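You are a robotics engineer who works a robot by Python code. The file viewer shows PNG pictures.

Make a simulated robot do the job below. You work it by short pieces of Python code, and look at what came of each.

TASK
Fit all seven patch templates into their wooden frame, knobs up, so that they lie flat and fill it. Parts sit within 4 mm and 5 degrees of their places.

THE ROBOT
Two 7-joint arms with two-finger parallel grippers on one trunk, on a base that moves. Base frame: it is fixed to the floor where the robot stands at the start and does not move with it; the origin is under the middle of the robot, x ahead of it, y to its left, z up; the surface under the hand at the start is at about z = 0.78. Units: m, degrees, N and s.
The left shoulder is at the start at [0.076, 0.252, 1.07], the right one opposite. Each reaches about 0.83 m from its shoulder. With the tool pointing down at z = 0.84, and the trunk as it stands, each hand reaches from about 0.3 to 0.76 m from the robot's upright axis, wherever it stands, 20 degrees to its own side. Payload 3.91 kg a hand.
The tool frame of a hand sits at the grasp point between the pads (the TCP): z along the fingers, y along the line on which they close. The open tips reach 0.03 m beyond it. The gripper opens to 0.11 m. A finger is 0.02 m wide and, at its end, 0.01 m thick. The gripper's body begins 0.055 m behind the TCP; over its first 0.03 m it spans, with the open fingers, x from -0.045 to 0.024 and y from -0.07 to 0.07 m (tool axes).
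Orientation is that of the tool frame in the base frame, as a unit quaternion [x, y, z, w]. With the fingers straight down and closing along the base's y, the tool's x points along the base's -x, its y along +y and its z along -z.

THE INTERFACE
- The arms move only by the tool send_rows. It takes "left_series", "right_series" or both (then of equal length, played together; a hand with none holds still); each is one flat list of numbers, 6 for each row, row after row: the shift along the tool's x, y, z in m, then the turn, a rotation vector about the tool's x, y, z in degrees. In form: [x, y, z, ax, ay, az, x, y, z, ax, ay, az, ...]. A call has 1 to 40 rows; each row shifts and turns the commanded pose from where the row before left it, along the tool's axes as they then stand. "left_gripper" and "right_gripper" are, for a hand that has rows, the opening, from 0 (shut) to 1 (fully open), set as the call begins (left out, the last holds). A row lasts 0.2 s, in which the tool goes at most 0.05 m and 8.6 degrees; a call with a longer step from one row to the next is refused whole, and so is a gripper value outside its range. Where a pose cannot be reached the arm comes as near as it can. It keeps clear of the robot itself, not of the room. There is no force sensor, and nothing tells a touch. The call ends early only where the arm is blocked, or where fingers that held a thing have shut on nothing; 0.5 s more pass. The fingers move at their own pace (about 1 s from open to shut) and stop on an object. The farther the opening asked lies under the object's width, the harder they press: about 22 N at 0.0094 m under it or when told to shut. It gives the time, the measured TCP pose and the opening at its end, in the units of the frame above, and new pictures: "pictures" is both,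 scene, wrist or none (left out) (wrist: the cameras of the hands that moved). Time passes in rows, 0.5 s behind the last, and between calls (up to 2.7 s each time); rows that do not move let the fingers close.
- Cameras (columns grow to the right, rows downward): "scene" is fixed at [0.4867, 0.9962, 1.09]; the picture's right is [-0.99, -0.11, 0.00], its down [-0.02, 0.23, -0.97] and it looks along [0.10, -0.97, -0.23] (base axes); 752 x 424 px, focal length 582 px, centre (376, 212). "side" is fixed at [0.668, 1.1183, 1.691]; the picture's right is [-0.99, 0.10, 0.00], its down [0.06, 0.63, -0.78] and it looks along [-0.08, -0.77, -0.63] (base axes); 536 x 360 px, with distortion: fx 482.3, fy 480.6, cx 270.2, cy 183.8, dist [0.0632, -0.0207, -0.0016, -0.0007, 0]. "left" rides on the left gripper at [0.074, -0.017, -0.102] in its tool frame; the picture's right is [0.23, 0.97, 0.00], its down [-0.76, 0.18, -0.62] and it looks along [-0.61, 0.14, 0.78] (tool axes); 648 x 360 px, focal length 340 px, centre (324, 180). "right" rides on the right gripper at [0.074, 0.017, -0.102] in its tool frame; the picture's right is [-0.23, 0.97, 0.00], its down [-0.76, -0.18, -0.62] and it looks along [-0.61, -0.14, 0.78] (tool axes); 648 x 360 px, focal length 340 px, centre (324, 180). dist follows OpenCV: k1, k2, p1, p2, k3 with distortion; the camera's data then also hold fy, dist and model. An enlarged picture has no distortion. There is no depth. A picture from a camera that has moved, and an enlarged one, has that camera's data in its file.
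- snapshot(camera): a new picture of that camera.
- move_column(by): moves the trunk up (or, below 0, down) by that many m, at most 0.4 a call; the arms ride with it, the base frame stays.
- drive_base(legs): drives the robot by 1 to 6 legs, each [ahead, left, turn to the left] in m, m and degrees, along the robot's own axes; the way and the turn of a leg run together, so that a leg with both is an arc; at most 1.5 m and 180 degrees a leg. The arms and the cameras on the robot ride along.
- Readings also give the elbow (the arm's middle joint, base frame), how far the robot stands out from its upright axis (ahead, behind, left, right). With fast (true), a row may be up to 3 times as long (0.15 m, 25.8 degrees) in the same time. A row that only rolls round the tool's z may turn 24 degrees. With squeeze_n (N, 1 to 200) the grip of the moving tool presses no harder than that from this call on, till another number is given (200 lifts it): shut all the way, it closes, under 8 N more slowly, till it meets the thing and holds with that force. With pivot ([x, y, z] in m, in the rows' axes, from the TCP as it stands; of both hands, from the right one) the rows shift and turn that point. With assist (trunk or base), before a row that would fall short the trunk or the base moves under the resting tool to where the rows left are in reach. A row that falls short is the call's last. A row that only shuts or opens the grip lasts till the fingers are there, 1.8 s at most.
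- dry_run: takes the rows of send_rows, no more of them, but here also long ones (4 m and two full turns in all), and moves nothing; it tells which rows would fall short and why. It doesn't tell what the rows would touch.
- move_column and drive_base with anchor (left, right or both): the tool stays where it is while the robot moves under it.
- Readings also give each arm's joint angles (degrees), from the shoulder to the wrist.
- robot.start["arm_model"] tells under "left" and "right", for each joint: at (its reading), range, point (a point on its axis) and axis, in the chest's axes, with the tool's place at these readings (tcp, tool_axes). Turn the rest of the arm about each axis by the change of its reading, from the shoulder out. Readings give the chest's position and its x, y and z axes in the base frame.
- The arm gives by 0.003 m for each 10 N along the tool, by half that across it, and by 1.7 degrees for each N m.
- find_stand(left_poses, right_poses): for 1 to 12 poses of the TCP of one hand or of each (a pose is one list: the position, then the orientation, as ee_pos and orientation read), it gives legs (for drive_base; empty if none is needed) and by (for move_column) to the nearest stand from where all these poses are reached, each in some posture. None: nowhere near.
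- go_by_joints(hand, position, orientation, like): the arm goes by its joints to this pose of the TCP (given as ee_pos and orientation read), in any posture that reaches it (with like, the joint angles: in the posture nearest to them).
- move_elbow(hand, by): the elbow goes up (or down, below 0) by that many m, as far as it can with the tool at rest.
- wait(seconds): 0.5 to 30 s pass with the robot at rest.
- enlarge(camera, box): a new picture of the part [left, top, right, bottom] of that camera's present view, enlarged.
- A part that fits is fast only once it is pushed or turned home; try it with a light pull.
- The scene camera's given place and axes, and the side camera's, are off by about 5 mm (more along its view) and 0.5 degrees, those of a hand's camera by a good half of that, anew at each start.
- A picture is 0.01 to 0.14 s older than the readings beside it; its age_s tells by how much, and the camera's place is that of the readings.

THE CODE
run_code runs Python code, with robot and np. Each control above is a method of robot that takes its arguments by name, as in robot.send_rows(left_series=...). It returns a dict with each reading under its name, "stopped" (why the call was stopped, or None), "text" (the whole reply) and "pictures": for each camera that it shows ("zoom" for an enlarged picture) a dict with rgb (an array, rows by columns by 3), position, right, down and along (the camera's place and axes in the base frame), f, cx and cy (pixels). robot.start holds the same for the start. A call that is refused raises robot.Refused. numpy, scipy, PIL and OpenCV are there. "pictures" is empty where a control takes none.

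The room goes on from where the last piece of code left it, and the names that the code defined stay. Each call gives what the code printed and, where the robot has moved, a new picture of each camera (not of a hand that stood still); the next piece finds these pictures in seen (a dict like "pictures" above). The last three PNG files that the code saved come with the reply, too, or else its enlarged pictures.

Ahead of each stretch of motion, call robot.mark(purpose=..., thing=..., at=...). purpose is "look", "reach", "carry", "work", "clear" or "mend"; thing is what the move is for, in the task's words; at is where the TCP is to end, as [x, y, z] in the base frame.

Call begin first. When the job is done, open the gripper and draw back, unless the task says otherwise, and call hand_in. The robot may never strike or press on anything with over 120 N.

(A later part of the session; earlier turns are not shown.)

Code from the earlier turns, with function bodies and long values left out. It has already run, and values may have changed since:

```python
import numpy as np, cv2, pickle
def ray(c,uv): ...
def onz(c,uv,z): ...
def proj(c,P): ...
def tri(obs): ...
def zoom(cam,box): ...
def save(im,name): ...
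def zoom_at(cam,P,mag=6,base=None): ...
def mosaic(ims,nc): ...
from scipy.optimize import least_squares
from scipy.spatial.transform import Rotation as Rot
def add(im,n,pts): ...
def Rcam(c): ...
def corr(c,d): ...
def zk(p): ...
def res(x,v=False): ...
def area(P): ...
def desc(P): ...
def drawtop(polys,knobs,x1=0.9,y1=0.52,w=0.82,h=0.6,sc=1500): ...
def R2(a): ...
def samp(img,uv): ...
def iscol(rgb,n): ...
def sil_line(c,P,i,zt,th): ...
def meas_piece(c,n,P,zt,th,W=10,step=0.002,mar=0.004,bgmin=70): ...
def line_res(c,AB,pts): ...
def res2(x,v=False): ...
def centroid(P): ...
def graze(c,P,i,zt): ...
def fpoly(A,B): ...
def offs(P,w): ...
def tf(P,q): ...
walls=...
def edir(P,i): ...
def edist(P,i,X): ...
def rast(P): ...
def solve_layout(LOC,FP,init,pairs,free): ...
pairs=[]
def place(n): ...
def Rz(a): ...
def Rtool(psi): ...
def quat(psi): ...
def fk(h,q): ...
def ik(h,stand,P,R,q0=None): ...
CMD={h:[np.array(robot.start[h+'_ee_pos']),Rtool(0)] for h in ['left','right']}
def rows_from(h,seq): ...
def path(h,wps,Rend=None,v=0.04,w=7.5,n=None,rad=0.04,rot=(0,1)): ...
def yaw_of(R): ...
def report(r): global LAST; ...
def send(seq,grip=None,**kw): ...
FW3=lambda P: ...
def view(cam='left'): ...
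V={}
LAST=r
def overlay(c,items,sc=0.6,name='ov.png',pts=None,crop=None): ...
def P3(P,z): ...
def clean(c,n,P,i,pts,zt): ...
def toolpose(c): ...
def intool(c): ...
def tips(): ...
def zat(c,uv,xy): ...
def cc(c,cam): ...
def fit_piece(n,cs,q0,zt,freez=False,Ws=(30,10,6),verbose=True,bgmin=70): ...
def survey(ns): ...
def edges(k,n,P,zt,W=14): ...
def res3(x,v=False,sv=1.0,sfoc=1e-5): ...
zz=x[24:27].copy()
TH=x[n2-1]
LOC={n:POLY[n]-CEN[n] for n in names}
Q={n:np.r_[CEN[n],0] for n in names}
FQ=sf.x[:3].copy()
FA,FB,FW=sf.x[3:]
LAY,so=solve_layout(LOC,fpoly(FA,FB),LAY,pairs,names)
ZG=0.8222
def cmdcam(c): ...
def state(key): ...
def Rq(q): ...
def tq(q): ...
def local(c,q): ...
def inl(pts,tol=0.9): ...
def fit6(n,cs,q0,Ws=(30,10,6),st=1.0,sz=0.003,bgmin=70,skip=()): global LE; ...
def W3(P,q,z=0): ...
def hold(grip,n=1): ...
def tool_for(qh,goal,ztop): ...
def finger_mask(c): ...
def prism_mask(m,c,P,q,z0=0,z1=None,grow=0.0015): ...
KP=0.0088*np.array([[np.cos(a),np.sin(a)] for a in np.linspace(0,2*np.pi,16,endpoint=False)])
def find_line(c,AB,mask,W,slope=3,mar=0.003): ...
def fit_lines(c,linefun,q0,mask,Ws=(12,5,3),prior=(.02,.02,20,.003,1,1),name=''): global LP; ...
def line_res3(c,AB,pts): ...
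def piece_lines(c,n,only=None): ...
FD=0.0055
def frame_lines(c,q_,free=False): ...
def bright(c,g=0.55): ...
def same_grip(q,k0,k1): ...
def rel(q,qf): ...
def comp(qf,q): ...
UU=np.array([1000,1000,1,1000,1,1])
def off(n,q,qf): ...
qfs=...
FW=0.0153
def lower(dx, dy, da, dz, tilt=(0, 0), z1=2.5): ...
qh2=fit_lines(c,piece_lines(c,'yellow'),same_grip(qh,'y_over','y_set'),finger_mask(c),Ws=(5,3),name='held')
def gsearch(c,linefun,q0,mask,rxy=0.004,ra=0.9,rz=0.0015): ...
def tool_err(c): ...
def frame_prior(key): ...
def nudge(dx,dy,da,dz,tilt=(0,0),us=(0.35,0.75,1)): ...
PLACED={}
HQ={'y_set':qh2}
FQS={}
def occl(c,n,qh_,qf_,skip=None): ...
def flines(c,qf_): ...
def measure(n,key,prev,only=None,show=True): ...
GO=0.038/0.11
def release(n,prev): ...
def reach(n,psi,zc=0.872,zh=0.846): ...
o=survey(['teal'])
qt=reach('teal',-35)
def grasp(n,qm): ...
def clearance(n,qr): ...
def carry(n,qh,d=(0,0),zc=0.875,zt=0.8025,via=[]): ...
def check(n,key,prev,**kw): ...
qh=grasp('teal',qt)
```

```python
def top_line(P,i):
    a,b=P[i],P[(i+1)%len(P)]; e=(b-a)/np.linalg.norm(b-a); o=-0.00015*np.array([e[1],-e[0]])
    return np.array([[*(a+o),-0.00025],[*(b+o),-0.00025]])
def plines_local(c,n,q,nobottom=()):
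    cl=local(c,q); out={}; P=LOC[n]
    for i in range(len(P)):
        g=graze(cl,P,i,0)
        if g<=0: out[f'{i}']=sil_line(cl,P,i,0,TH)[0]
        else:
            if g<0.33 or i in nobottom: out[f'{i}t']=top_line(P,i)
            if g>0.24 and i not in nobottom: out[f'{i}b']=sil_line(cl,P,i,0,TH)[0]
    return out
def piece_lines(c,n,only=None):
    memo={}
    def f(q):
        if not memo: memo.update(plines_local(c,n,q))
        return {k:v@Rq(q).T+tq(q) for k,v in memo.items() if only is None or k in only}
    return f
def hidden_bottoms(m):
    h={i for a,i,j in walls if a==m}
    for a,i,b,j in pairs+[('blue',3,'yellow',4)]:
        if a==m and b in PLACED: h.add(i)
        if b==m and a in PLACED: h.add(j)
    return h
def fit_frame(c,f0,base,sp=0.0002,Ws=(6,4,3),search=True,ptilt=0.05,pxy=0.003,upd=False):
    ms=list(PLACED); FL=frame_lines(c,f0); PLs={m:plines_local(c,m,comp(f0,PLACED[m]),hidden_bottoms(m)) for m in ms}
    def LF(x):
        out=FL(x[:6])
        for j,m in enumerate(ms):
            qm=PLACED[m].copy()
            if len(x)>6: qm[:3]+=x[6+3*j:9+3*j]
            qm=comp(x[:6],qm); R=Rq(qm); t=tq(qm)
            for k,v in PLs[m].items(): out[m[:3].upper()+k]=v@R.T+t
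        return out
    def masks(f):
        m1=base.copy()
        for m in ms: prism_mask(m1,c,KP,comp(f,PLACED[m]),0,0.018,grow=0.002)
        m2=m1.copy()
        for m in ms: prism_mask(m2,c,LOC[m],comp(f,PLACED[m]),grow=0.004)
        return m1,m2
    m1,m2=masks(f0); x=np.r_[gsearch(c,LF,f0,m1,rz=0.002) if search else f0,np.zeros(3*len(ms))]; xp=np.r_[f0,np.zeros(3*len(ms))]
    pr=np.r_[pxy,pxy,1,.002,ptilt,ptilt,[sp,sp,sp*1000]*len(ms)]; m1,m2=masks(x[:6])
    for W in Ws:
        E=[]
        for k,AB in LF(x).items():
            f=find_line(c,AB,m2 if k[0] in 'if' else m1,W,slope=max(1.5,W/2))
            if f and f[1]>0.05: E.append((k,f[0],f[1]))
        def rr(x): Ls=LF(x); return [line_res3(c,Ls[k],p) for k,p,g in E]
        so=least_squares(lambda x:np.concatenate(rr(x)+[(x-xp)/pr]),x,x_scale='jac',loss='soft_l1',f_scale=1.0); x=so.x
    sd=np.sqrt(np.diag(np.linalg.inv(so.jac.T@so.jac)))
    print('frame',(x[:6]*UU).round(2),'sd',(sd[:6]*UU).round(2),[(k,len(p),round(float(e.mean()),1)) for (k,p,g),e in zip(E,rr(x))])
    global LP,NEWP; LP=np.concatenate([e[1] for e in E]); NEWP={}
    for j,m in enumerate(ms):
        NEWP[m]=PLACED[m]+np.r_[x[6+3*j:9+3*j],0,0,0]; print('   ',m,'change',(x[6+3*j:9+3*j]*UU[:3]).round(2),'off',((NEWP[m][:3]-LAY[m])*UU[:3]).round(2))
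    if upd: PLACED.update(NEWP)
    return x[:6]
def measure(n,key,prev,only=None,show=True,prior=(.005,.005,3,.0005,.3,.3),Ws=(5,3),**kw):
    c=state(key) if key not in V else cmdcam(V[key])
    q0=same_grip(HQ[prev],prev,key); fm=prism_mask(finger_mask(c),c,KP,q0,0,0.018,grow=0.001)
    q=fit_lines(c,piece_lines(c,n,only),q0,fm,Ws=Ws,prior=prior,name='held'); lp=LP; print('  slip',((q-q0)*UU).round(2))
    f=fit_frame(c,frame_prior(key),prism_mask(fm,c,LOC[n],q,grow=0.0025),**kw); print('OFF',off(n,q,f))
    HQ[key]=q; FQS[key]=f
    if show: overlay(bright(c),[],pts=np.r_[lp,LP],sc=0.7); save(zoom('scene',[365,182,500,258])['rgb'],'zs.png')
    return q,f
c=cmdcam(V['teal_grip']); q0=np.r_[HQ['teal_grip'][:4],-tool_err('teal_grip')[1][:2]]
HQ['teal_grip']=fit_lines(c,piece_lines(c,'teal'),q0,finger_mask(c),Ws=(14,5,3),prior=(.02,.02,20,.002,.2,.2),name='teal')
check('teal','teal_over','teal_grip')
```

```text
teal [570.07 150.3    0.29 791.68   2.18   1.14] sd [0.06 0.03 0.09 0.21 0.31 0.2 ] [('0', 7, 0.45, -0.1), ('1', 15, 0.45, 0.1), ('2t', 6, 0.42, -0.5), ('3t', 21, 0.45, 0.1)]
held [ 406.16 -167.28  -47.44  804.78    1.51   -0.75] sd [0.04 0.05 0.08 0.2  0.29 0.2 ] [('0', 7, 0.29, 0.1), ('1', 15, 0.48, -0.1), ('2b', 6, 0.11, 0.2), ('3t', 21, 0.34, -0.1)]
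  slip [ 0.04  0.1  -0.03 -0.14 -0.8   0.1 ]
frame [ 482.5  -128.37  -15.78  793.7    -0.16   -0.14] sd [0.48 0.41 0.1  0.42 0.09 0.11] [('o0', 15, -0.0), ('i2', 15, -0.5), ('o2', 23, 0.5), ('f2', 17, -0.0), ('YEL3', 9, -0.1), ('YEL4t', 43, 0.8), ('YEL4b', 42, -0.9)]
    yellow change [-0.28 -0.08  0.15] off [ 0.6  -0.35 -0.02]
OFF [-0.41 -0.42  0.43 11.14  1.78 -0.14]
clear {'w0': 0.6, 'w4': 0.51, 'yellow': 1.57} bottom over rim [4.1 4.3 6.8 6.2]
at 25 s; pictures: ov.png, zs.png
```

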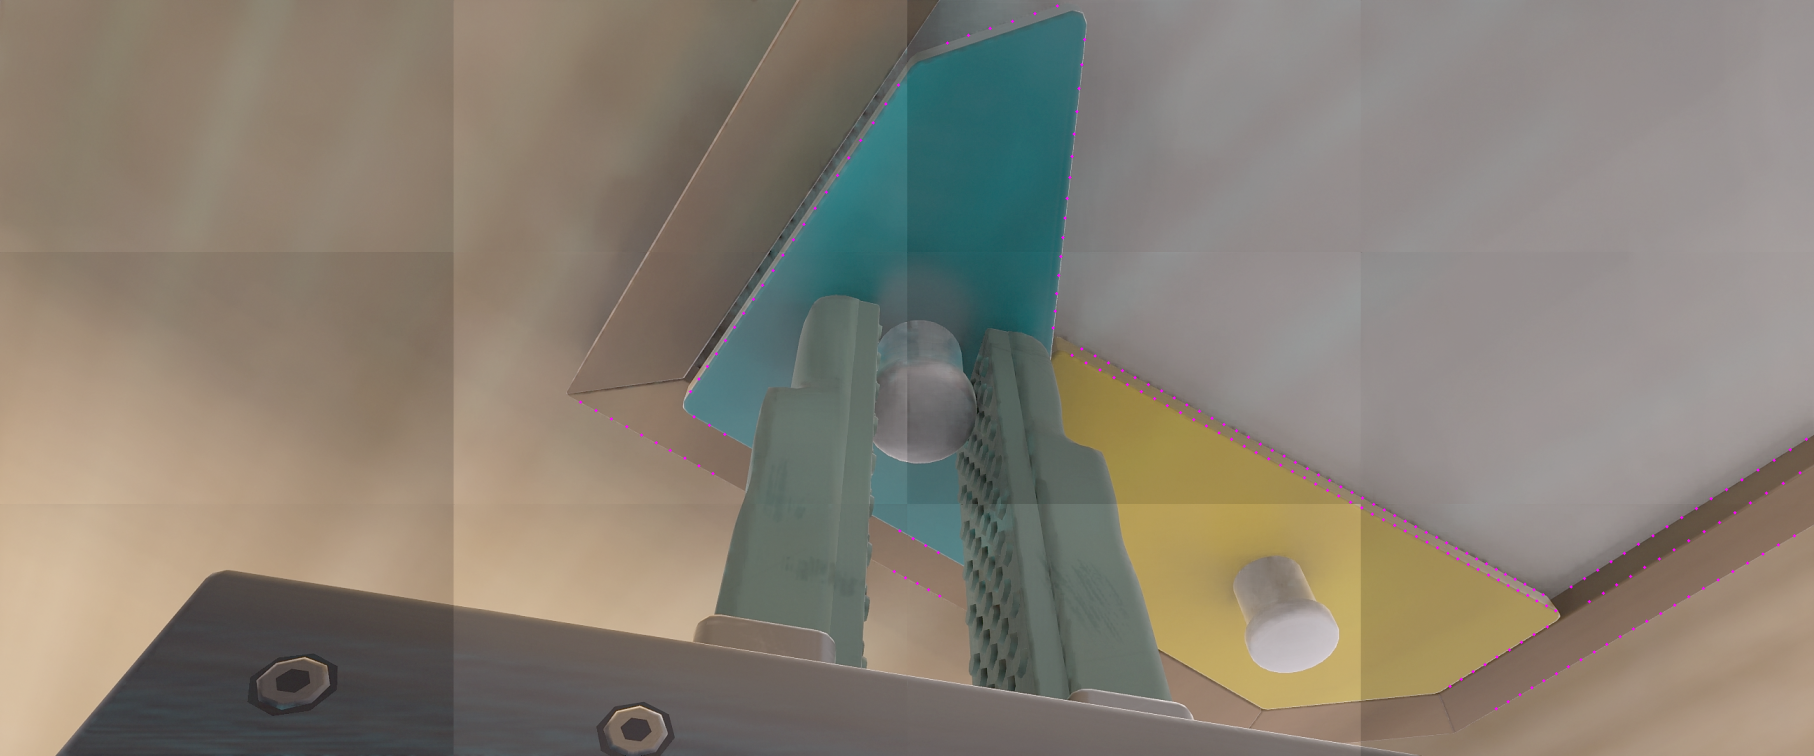

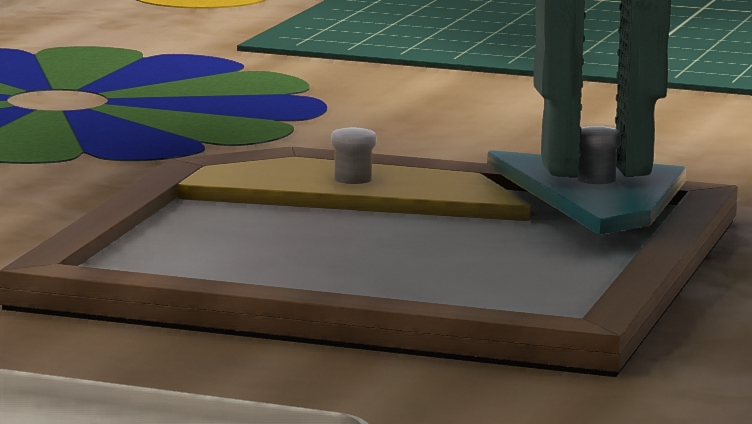

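```python
QFS=qfs.copy(); QFS[4:]=0
def frame_local(c,q_):
    cl=local(c,q_); P=fpoly(FA,FB); O=offs(P,FW); out={}
    for i in range(5):
        j=[i,(i+1)%5]; g=graze(cl,P,i,0)
        if g>0.0 or g<-0.2: out[f'i{i}']=P3(P[j],0)
        if g<-0.2: out[f'f{i}']=P3(P[j],-FD)
        if graze(cl,O,i,0)<0.02: out[f'o{i}']=P3(O[j],0)
    return out
def Tq(q,X): return X@Rq(q).T+tq(q)
def scene_finger_mask(c,key):
    m=np.zeros(c['rgb'].shape[:2],np.uint8); p,R=V[key]['cmd']; w=V[key]['width']/2
    for s_ in (1,-1):
        for xs,ys,zs_ in [((-.013,.013),(s_*(w-.002),s_*(w+.014)),(.032,0)),((-.013,.013),(s_*(w-.002),s_*(w+.02)),(.004,-.06))]:
            P=np.array([[x,y,z] for x in xs for y in ys for z in zs_])@R.T+p; cv2.fillConvexPoly(m,cv2.convexHull(proj(c,P).astype(np.int32)),1)
    return m
SZ={}; REL={}
def check(n,key,prev,hp=(.001,.001,1,.0007,.35,.35),sp=0.00025,upd=False,Ws=(7,4,3),drop=(),show=True):
    c=state(key) if key not in V else cmdcam(V[key])
    if key not in SZ: SZ[key]=cc(zoom('scene',[371,185,496,255]),'scene')
    s=SZ[key]; q0=same_grip(HQ[prev],prev,key); f0=frame_prior(key); ms=[m for m in PLACED if m!=n]
    FLc=frame_local(c,f0); PLs={m:plines_local(c,m,comp(f0,PLACED[m]),hidden_bottoms(m)) for m in ms}; HL=plines_local(c,n,q0); HS=plines_local(s,n,q0)
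    for k in list(HS):
        if k.endswith('b') and k[0]+'t' not in HS: HS[k[0]+'t']=top_line(LOC[n],int(k[0]))
    low=rel(q0,f0)[3]<0.005
    if low:
        hb=hidden_bottoms(n); HL=plines_local(c,n,q0,hb); HS={k:v for k,v in HS.items() if not (k.endswith('b') and int(k[0]) in hb)}
    def static(x):
        out={k:Tq(x[:6],v) for k,v in FLc.items()}
        for j,m in enumerate(ms):
            qm=PLACED[m].copy()
            if len(x)>6: qm[:3]+=x[12+3*j:15+3*j]
            qm=comp(x[:6],qm)
            for k,v in PLs[m].items(): out[m[:3].upper()+k]=Tq(qm,v)
        return out
    def LF(x):
        out=static(x); qs=comp(QFS,rel(x[6:12],x[:6]))
        out.update({'h'+k:Tq(x[6:12],v) for k,v in HL.items()}); out.update({'s'+k:Tq(qs,v) for k,v in HS.items()})
        return {k:v for k,v in out.items() if k not in drop}
    mh=prism_mask(finger_mask(c),c,KP,q0,0,0.018,grow=0.001); msn=prism_mask(scene_finger_mask(s,key),s,KP,q0,0,0.018,grow=0.002)
    for m in ms:
        prism_mask(mh,c,KP,comp(f0,PLACED[m]),0,0.018,grow=0.003); prism_mask(msn,s,KP,comp(QFS,PLACED[m]),0,0.018,grow=0.002)
    m1=prism_mask(mh.copy(),c,LOC[n],q0,z1=(0 if low else None),grow=0.003 if low else 0.0012); m2=m1.copy()
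    f1=gsearch(c,static,f0,m1,rxy=0.003,rz=0.001)
    for m in ms: prism_mask(m2,c,LOC[m],comp(f1,PLACED[m]),grow=0.004)
    if low: prism_mask(m2,c,LOC[n],q0,grow=0.004)
    xp=np.r_[f0,q0,np.zeros(3*len(ms))]; x=xp.copy(); x[:6]=f1
    pr=np.r_[.0012,.0012,.3,.0008,.1,.1,hp,[sp,sp,sp*1000]*len(ms)]
    for W in Ws:
        E=[]
        for k,AB in LF(x).items():
            cam=s if k[0]=='s' else c; mk={'s':msn,'h':mh,'i':m2,'f':m2}.get(k[0],m1)
            f=find_line(cam,AB,mk,min(W,4) if k[0]=='s' else W,slope=max(1.5,W/2))
            if f and f[1]>0.05: E.append((k,f[0],cam))
        def rr(x): Ls=LF(x); return [line_res3(cam,Ls[k],p) for k,p,cam in E]
        def r(x): return np.concatenate([e[[0,-1]]*min(1,np.sqrt(len(e)/12))/(0.6 if k[0]=='s' else 1.0) for e,(k,_,_) in zip(rr(x),E)]+[(x-xp)/pr])
        so=least_squares(r,x,x_scale='jac',loss='soft_l1',f_scale=1.0); x=so.x
    cov=np.linalg.inv(so.jac.T@so.jac); g=lambda x:rel(x[6:12],x[:6]); J=np.array([(g(x+np.eye(len(x))[i]*1e-6)-g(x))/1e-6 for i in range(len(x))]).T
    print([(k,len(p),round(float(e.mean()),1)) for (k,p,_),e in zip(E,rr(x))])
    print('frame',(x[:6]*UU).round(2),'slip',((x[6:12]-q0)*UU).round(2))
    for j,m in enumerate(ms):
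        d=x[12+3*j:15+3*j]; print('   ',m,'change',(d*UU[:3]).round(2),'off',((PLACED[m][:3]+d-LAY[m])*UU[:3]).round(2))
        if upd: PLACED[m][:3]+=d
    HQ[key]=x[6:12]; FQS[key]=x[:6]; REL[key]=qr=g(x)
    print('OFF',off(n,x[6:12],x[:6]),'sd',(np.sqrt(np.diag(J@cov@J.T))*UU).round(2))
    print('clear',clearance(n,qr),'bottom over rim',(W3(LOC[n],qr,-0.006)[:,2]*1000).round(1))
    if show:
        overlay(bright(c),[],pts=np.concatenate([p for k,p,_ in E if k[0]!='s']),sc=0.7)
        overlay(bright(s,0.7),[],pts=np.concatenate([p[::4] for k,p,_ in E if k[0]=='s']+[np.zeros((0,2))]),sc=1.5,name='zs.png')
    return qr
HQ['teal_grip']=np.r_[0.5713,0.1503,0.0,0.7897,-tool_err('teal_grip')[1][:2]]
qr=check('teal','teal_over','teal_grip')
```

```text
[('o0', 15, -0.1), ('i2', 15, -0.4), ('f2', 17, -0.2), ('o2', 24, 0.8), ('i4', 24, 0.1), ('YEL3', 9, -0.3), ('YEL4t', 43, 0.8), ('YEL4b', 43, -0.9), ('h0', 7, 0.4), ('h1', 15, 0.3), ('h3t', 21, 0.1), ('s0', 7, 0.3), ('s1b', 34, 0.7), ('s2b', 6, 0.7), ('s3t', 21, 0.5), ('s1t', 30, -0.5), ('s2t', 6, -0.8)]
frame [ 483.   -128.58  -15.82  793.6    -0.04    0.01] slip [-0.1   0.19 -0.09 -0.29  0.04  0.11]
    yellow change [-0.13 -0.01  0.13] off [ 0.75 -0.29 -0.04]
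OFF [-0.07 -0.99  0.12  9.01 -0.34  0.1 ] sd [0.11 0.23 0.14 0.14 0.18 0.21]
clear {'w0': 0.18, 'w4': 1.05, 'yellow': 1.91} bottom over rim [3.2 3.1 2.7 2.8]
at 25 s; pictures: ov.png, zs.png
```

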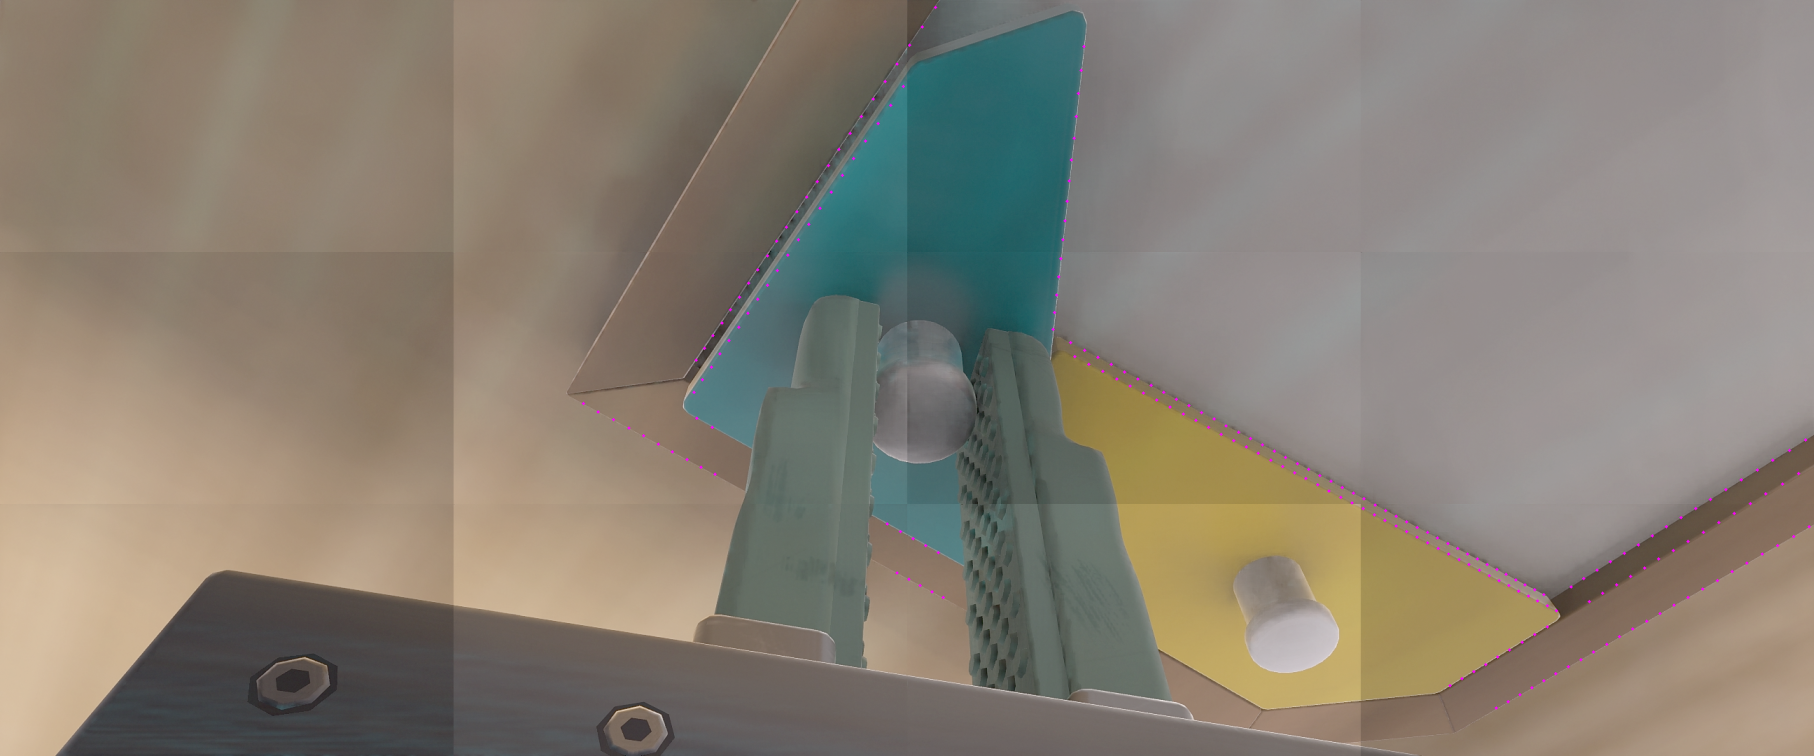

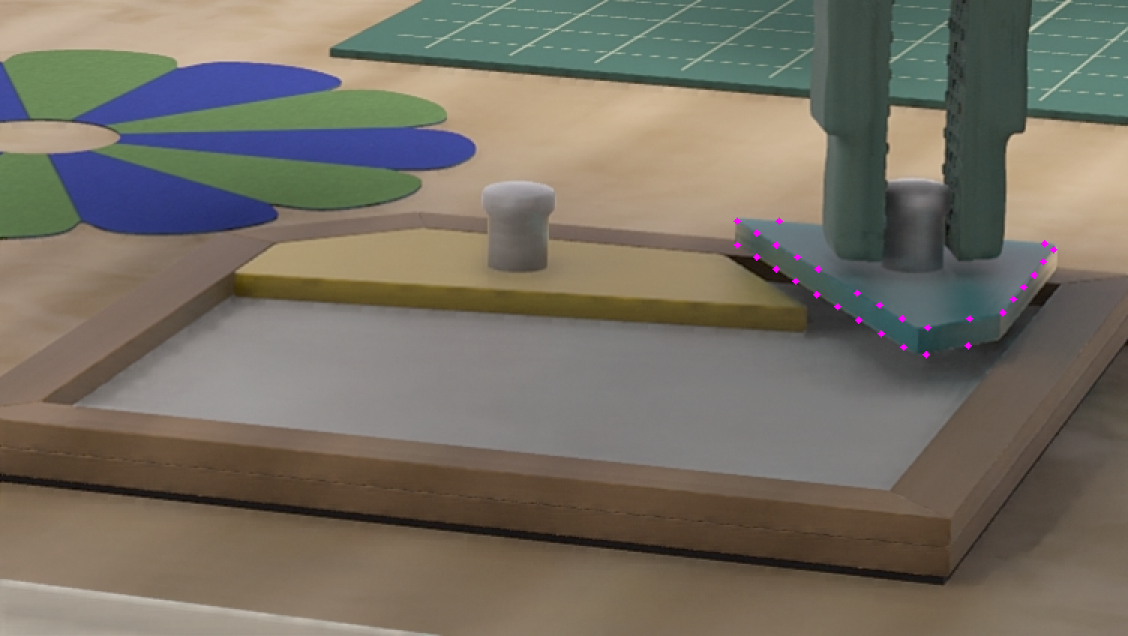

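```python
nudge(0.1,0.8,0,2.0)
qr=check('teal','teal_2','teal_over',show=False)
```

```text
t 25.2 stop None pos [0.4084, -0.1681, 0.8344] err mm [ 1.1 -0.8  1. ] yaw -82.46 rot err [-0.   -0.    0.23] w 0.0154 q [118.6, 2.5, -95.1, 101.0, 86.1, -85.3, 41.3] elbow [0.5542, 0.1032, 1.0514] chest [0.1366, 0.038, 1.0827]
teal_2 tool [ 0.4079 -0.1688  0.8347] err mm [ 0.63 -1.53  1.31] yaw -82.43 rot err [-0.07  0.1   0.26]
[('o0', 16, -0.2), ('i2', 15, -0.5), ('f2', 17, -0.3), ('o2', 23, 0.9), ('i4', 24, -0.4), ('YEL3', 9, -0.3), ('YEL4t', 43, 1.0), ('YEL4b', 43, -1.0), ('h0', 7, 1.5), ('h1', 15, 0.8), ('h2t', 6, -0.1), ('h3t', 21, 1.0), ('s0', 7, 0.2), ('s1b', 34, 1.1), ('s2b', 6, 0.7), ('s3t', 21, -0.1), ('s1t', 30, -0.1), ('s2t', 6, -0.5)]
frame [ 482.35 -127.92  -15.84  792.95   -0.03    0.02] slip [-0.34  0.66 -0.05  0.11 -0.01  0.25]
    yellow change [-0.14  0.02  0.13] off [ 0.74 -0.25 -0.03]
OFF [ 0.35 -0.12  0.09  7.75 -0.43  0.33] sd [0.11 0.24 0.15 0.13 0.17 0.24]
clear {'w0': 1.05, 'w4': 1.48, 'yellow': 1.1} bottom over rim [2.1 1.7 1.4 1.6]
at 25 s; pictures: scene, side, 262_zoom.png, 263_zoom.png, 264_zoom.png
```

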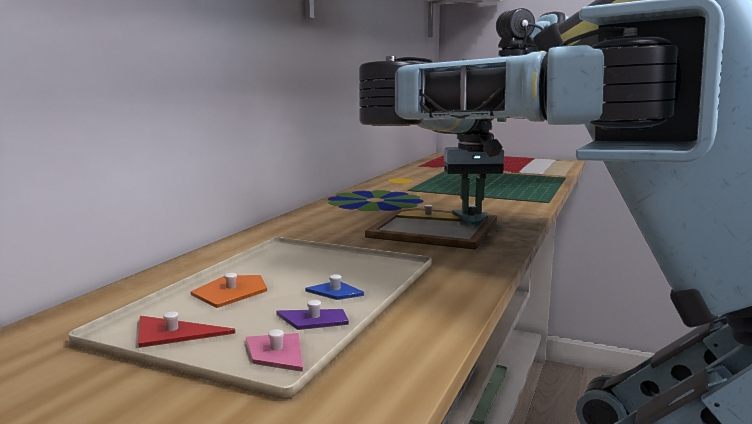

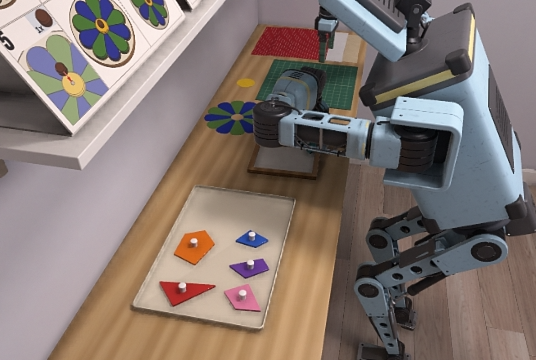

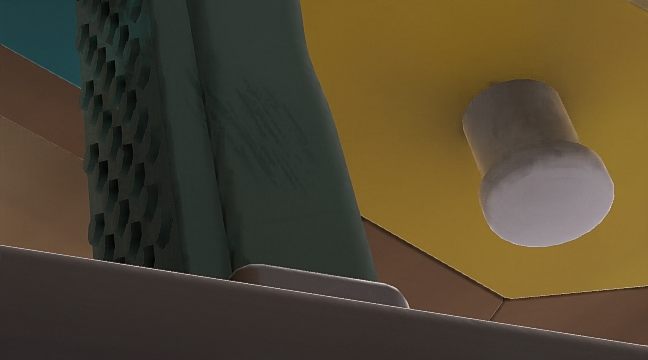

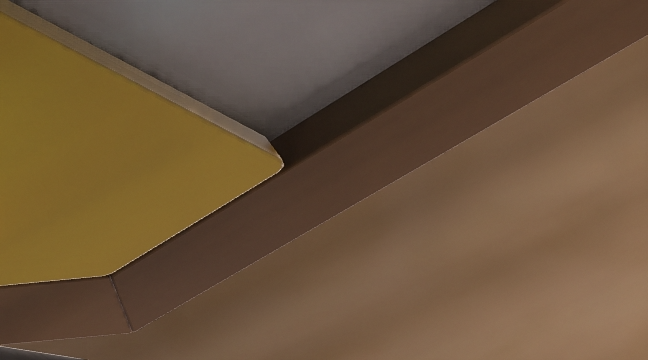

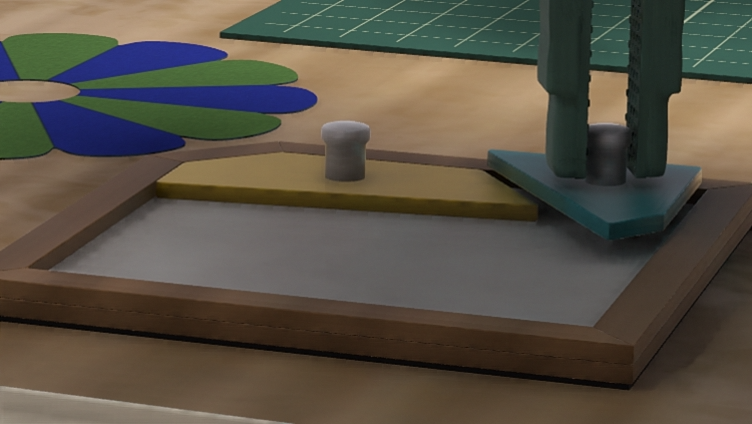

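```python
TIGHT=(.0002,.0002,.3,.0002,.2,.2)
qr=check('teal','teal_2','teal_over',drop=('h2t','h2b'),hp=TIGHT,Ws=(4,3,3),show=False)
```

```text
[('o0', 15, -0.2), ('i2', 15, -0.5), ('f2', 17, -0.3), ('o2', 23, 1.0), ('i4', 24, 0.0), ('YEL3', 9, -0.3), ('YEL4t', 43, 0.9), ('YEL4b', 43, -1.1), ('h0', 7, 0.8), ('h1', 15, 0.5), ('h3t', 21, 0.2), ('s0', 7, 0.1), ('s1b', 34, 0.8), ('s2b', 6, 0.7), ('s3t', 21, 0.4), ('s1t', 30, -0.5), ('s2t', 6, -0.6)]
frame [ 482.4  -127.86  -15.85  792.98   -0.03    0.05] slip [-0.    0.    0.02 -0.03 -0.01  0.02]
    yellow change [-0.14 -0.02  0.11] off [ 0.74 -0.3  -0.05]
OFF [ 0.83 -0.75  0.17  7.55 -0.36  0.08] sd [0.1  0.23 0.12 0.13 0.14 0.16]
clear {'w0': 0.4, 'w4': 1.91, 'yellow': 1.0} bottom over rim [1.8 1.7 1.2 1.4]
at 25 s; pictures: none, as the robot has not moved
```

```python
lower(-0.6,0.6,-0.1,7.2,z1=0.9)
qr=check('teal','teal_set','teal_2',drop=('h2t','h2b'),hp=(.0003,.0003,.5,.0003,1,1),Ws=(5,3,3))
```

```text
t 26.9 stop None pos [0.4074, -0.1656, 0.827] err mm [0.5 0.9 0.8] yaw -82.46 rot err [-0.   -0.    0.33] w 0.0154 q [117.9, 2.7, -95.8, 101.2, 85.2, -84.9, 41.5] elbow [0.5547, 0.104, 1.0497] chest [0.1366, 0.038, 1.0827]
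teal_set tool [ 0.4064 -0.1674  0.8281] err mm [-0.5  -0.9   1.88] yaw -82.47 rot err [0.03 0.1  0.32]
[('o0', 15, -0.0), ('i2', 14, -0.6), ('f2', 15, -0.3), ('o2', 18, 0.9), ('YEL3', 7, -0.2), ('YEL4t', 42, 0.8), ('YEL4b', 42, -0.5), ('h0', 7, 0.6), ('h1', 15, 0.3), ('s0', 7, 0.3), ('s2b', 6, -0.1), ('s3t', 21, 0.4), ('s1t', 31, 0.6), ('s2t', 6, 0.1)]
frame [ 482.61 -129.16  -15.89  793.01   -0.06    0.05] slip [ 0.09 -0.08  0.   -0.11  0.17  0.12]
    yellow change [-0.06  0.08  0.1 ] off [ 0.82 -0.2  -0.06]
OFF [-0.18  0.96  0.11  0.19 -0.2   0.24] sd [0.24 0.28 0.19 0.17 0.18 0.29]
clear {'w0': 2.13, 'w4': 0.94, 'yellow': 0.87} bottom over rim [-5.6 -5.9 -5.9 -5.8]
at 27 s; pictures: scene, left, side, ov.png, zs.png
```

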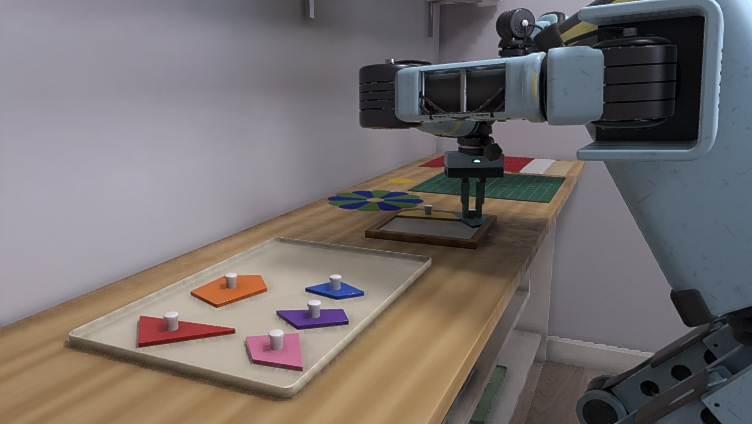

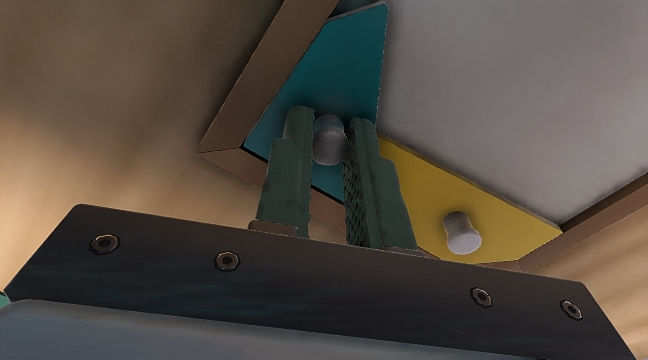

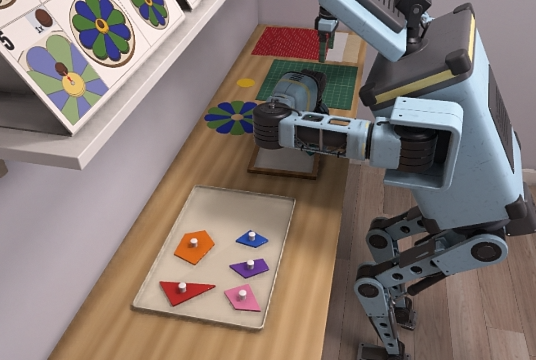

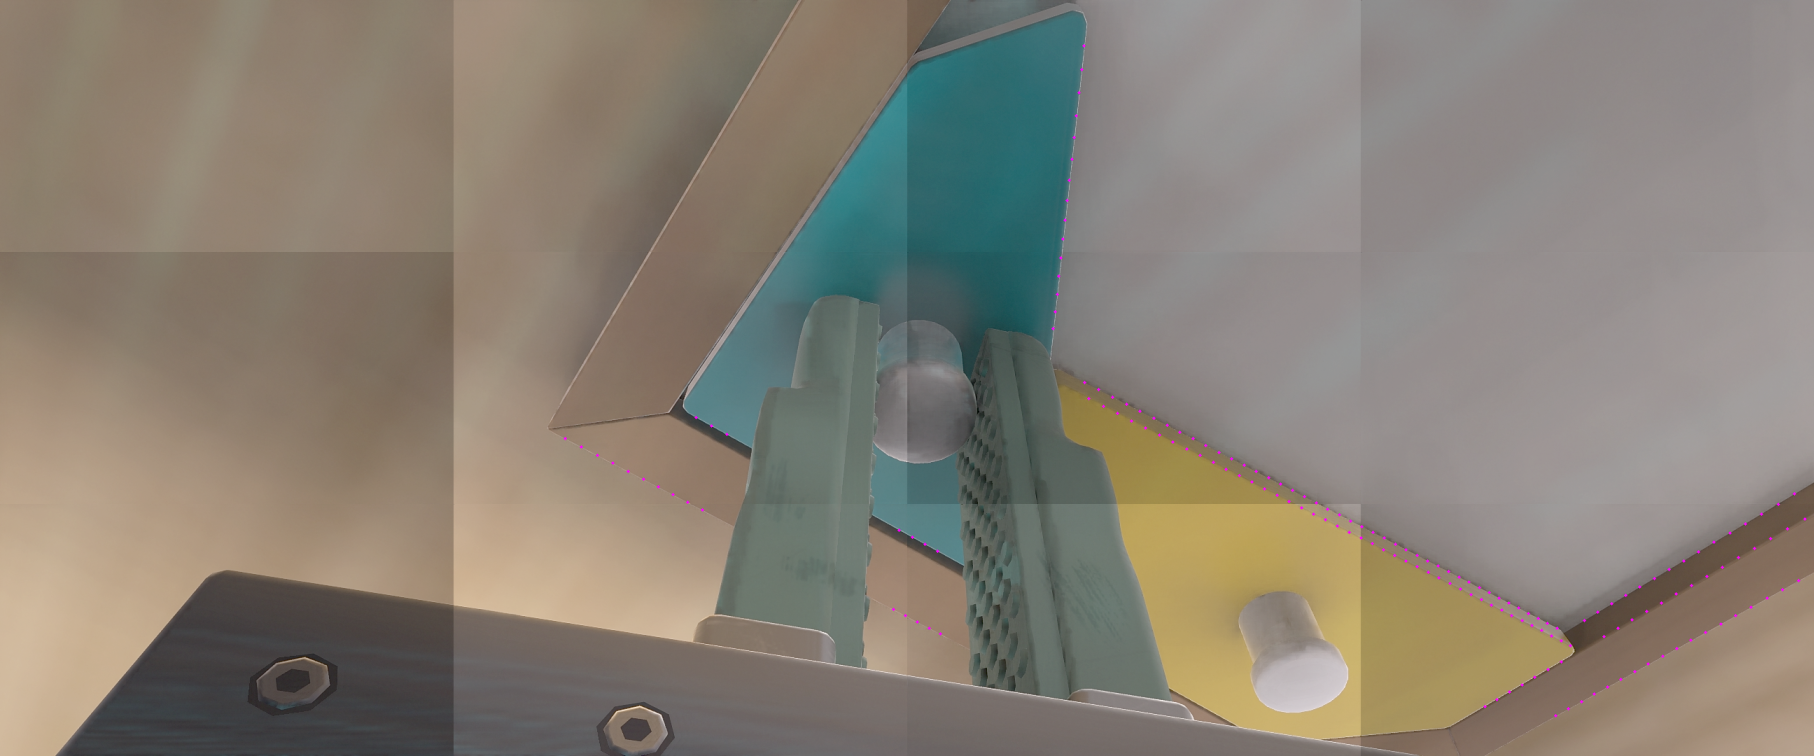

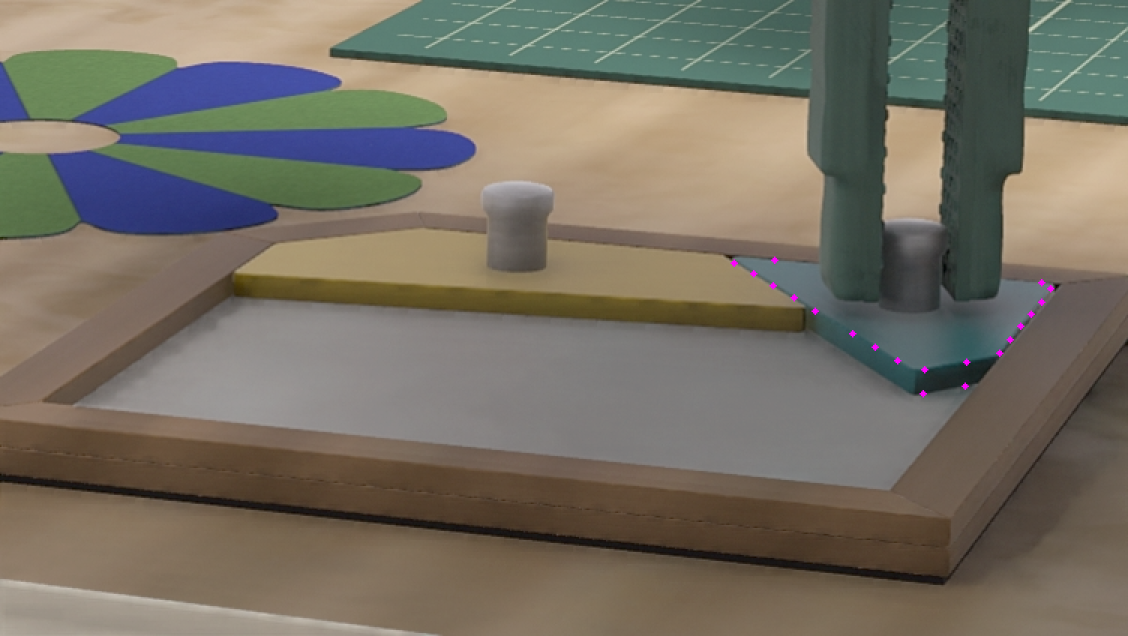

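```python
nudge(-0.8,-1.9,0,-0.1)
qr=check('teal','teal_home','teal_set',drop=('h2t','h2b'),hp=(.0003,.0003,.5,.0003,.3,.3),Ws=(5,3,3))
```

```text
t 27.7 stop None pos [0.4062, -0.1686, 0.8266] err mm [ 0.6 -0.4  0.3] yaw -82.62 rot err [ 0.17 -0.15  0.17] w 0.0154 q [117.9, 2.2, -95.8, 100.8, 85.1, -85.0, 41.6] elbow [0.5535, 0.1022, 1.0466] chest [0.1366, 0.0382, 1.0828]
teal_home tool [ 0.4064 -0.1694  0.8272] err mm [ 0.83 -1.21  0.9 ] yaw -82.51 rot err [ 0.14 -0.02  0.28]
[('o0', 15, 0.0), ('i2', 13, -0.7), ('f2', 15, -0.2), ('o2', 18, 1.0), ('YEL3', 8, -0.3), ('YEL4t', 43, 1.0), ('YEL4b', 43, -0.8), ('h0', 7, 0.6), ('h1', 15, 1.2), ('h3t', 21, 1.0), ('s0', 7, 0.1), ('s2b', 6, -0.2), ('s3t', 21, 0.7), ('s1t', 31, 0.5), ('s2t', 6, 0.0)]
frame [ 482.75 -128.92  -15.88  792.97   -0.2     0.19] slip [-0.29  0.12 -0.31 -0.08  0.14  0.11]
    yellow change [-0.11  0.09  0.05] off [ 0.77 -0.19 -0.11]
OFF [-1.37 -1.16 -0.21 -0.05  0.08  0.28] sd [0.24 0.27 0.2  0.16 0.16 0.23]
clear {'w0': -0.16, 'w4': -0.19, 'yellow': 3.26} bottom over rim [-6.  -6.3 -5.9 -5.9]
at 28 s; pictures: scene, side, ov.png, zs.png
```

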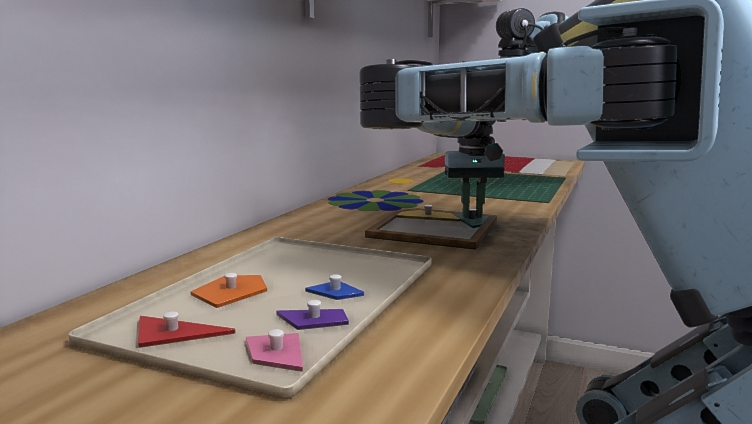

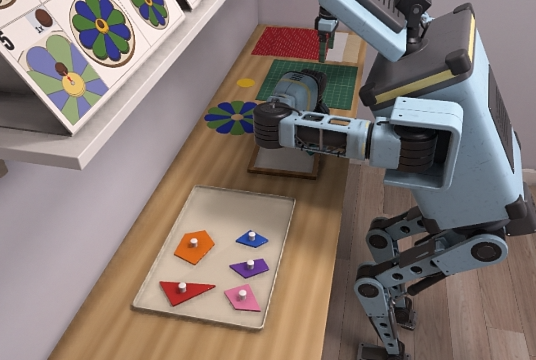

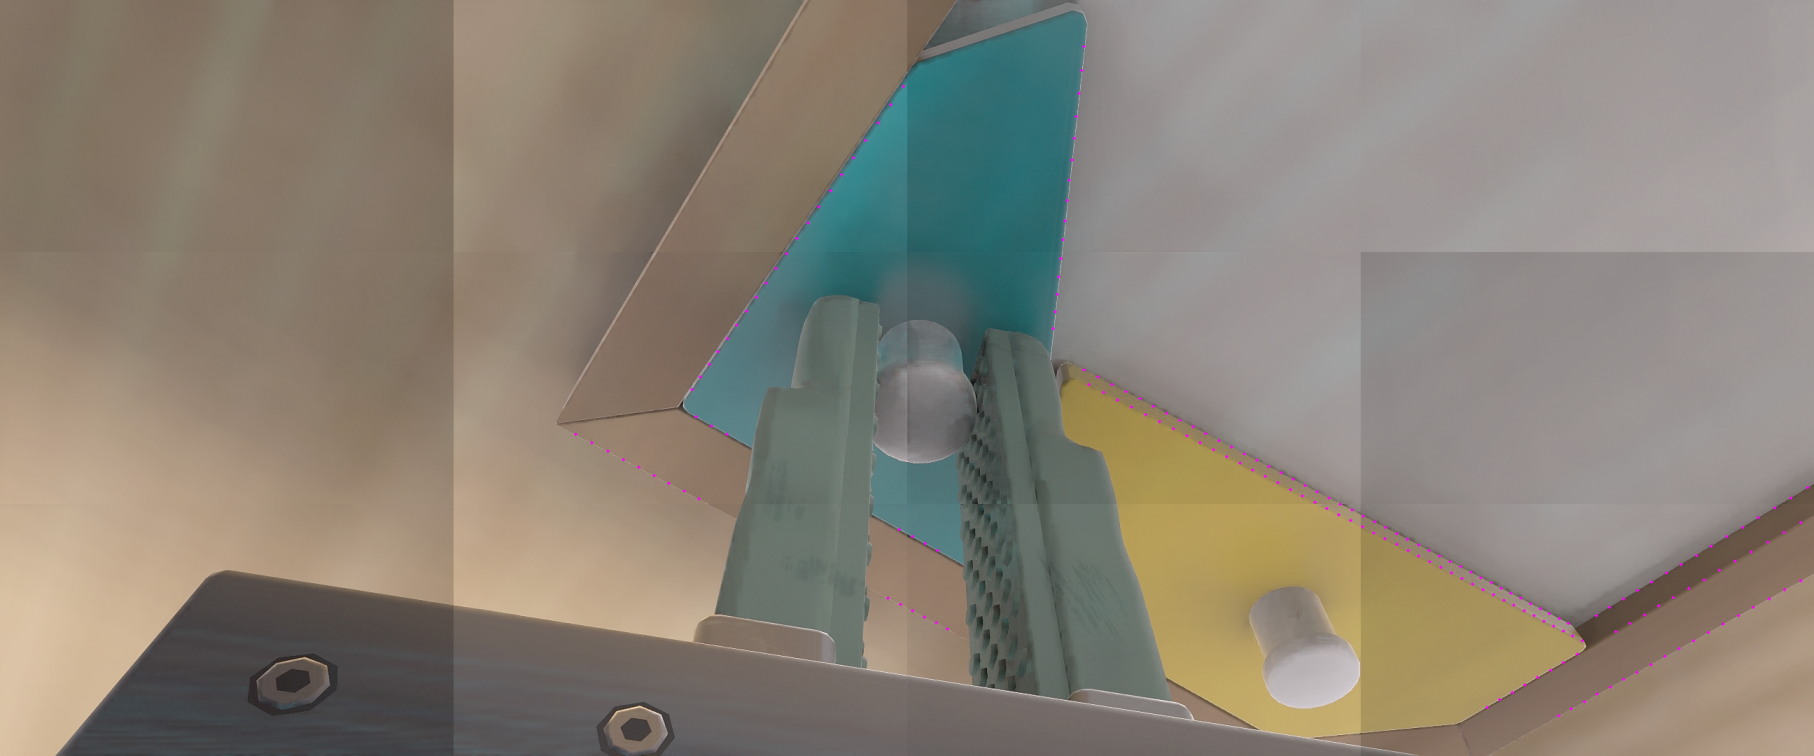

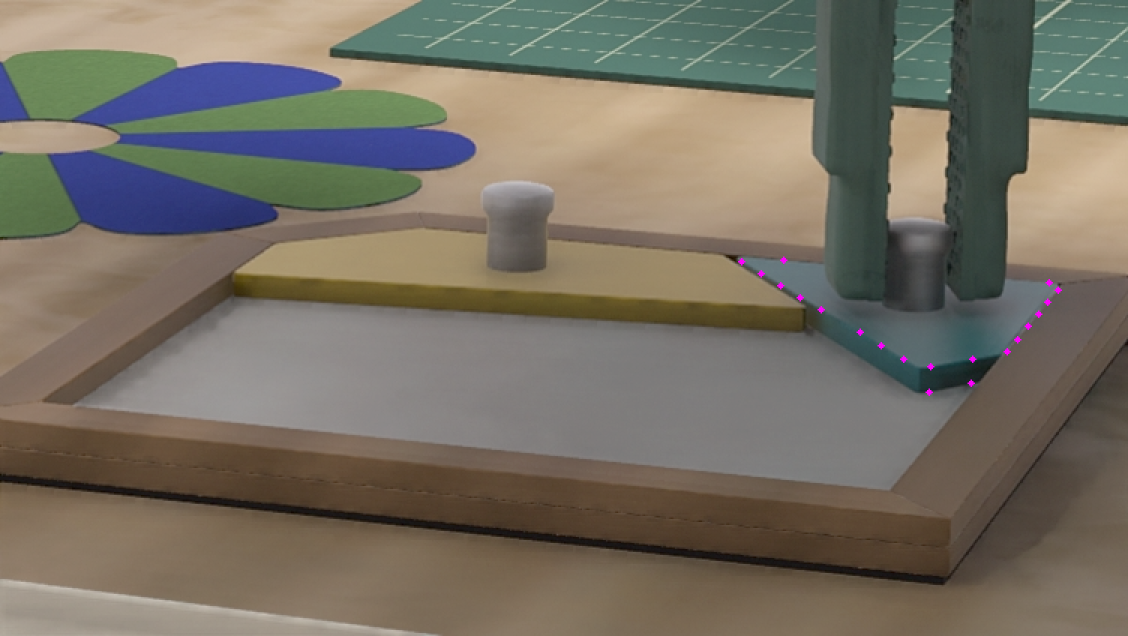

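```python
def release(n,qr):
    p=CMD['left'][0]; robot.mark(purpose='clear',thing=n+' patch template',at=[float(p[0]),float(p[1]),0.865])
    hold(GO); PLACED[n]=np.r_[qr[:3],0.0003,0,0]
PLACED['yellow']=np.r_[LAY['yellow']+[0.0008,-0.0002,-0.05],0.0003,0,0]
release('teal',LAY['teal']+[-0.0011,-0.0011,-0.05])
o=survey(['red'])
assert np.abs(o['red'][:2]-Q['red'][:2]).max()<0.002
qt=reach('red',-85)
```

```text
t 28.2 stop None pos [0.4049, -0.1685, 0.8255] err mm [-0.7 -0.3 -0.8] yaw -82.62 rot err [ 0.17 -0.15  0.17] w 0.0376 q [117.8, 2.1, -95.9, 100.9, 85.0, -84.9, 41.8] elbow [0.5542, 0.0994, 1.0464] chest [0.1366, 0.038, 1.0827]
red [0.7905 0.3849 0.0005 0.7898] rms 0.15 [(0, 0, 50, -0.0), (0, 1, 69, 0.1), (0, 2, 70, -0.1), (1, 1, 60, -0.2), (1, 2, 73, 0.0)]
   shift [-0.01  0.06  0.  ]
19 every row is in reach
t 32.4 stop None pos [0.79, 0.3879, 0.8456] err mm [-0.5  3.  -0.4] yaw -84.73 rot err [0.07 0.25 0.27] w 0.0376 q [121.1, 73.8, -95.2, 73.7, 91.4, -84.6, -59.8] elbow [0.5003, 0.4894, 1.0654] chest [0.1362, 0.0371, 1.0814]
red_hover tool [0.7895 0.386  0.846 ] err mm [-1.03  1.14  0.  ] yaw -84.7 rot err [0.17 0.21 0.3 ]
red [791.   383.01  -0.53 790.89  -0.77   0.05] sd [0.08 0.05 0.09 0.16 0.28 0.2 ] [('0', 13, 0.41, 0.0), ('1t', 35, 0.31, 0.4), ('1b', 35, 0.11, -0.5), ('2', 29, 0.67, 0.0)]
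  vs known [ 0.49 -1.86 -0.53  1.05 -0.77  0.05]
at 32 s; pictures: scene, left, side, ov.png
```

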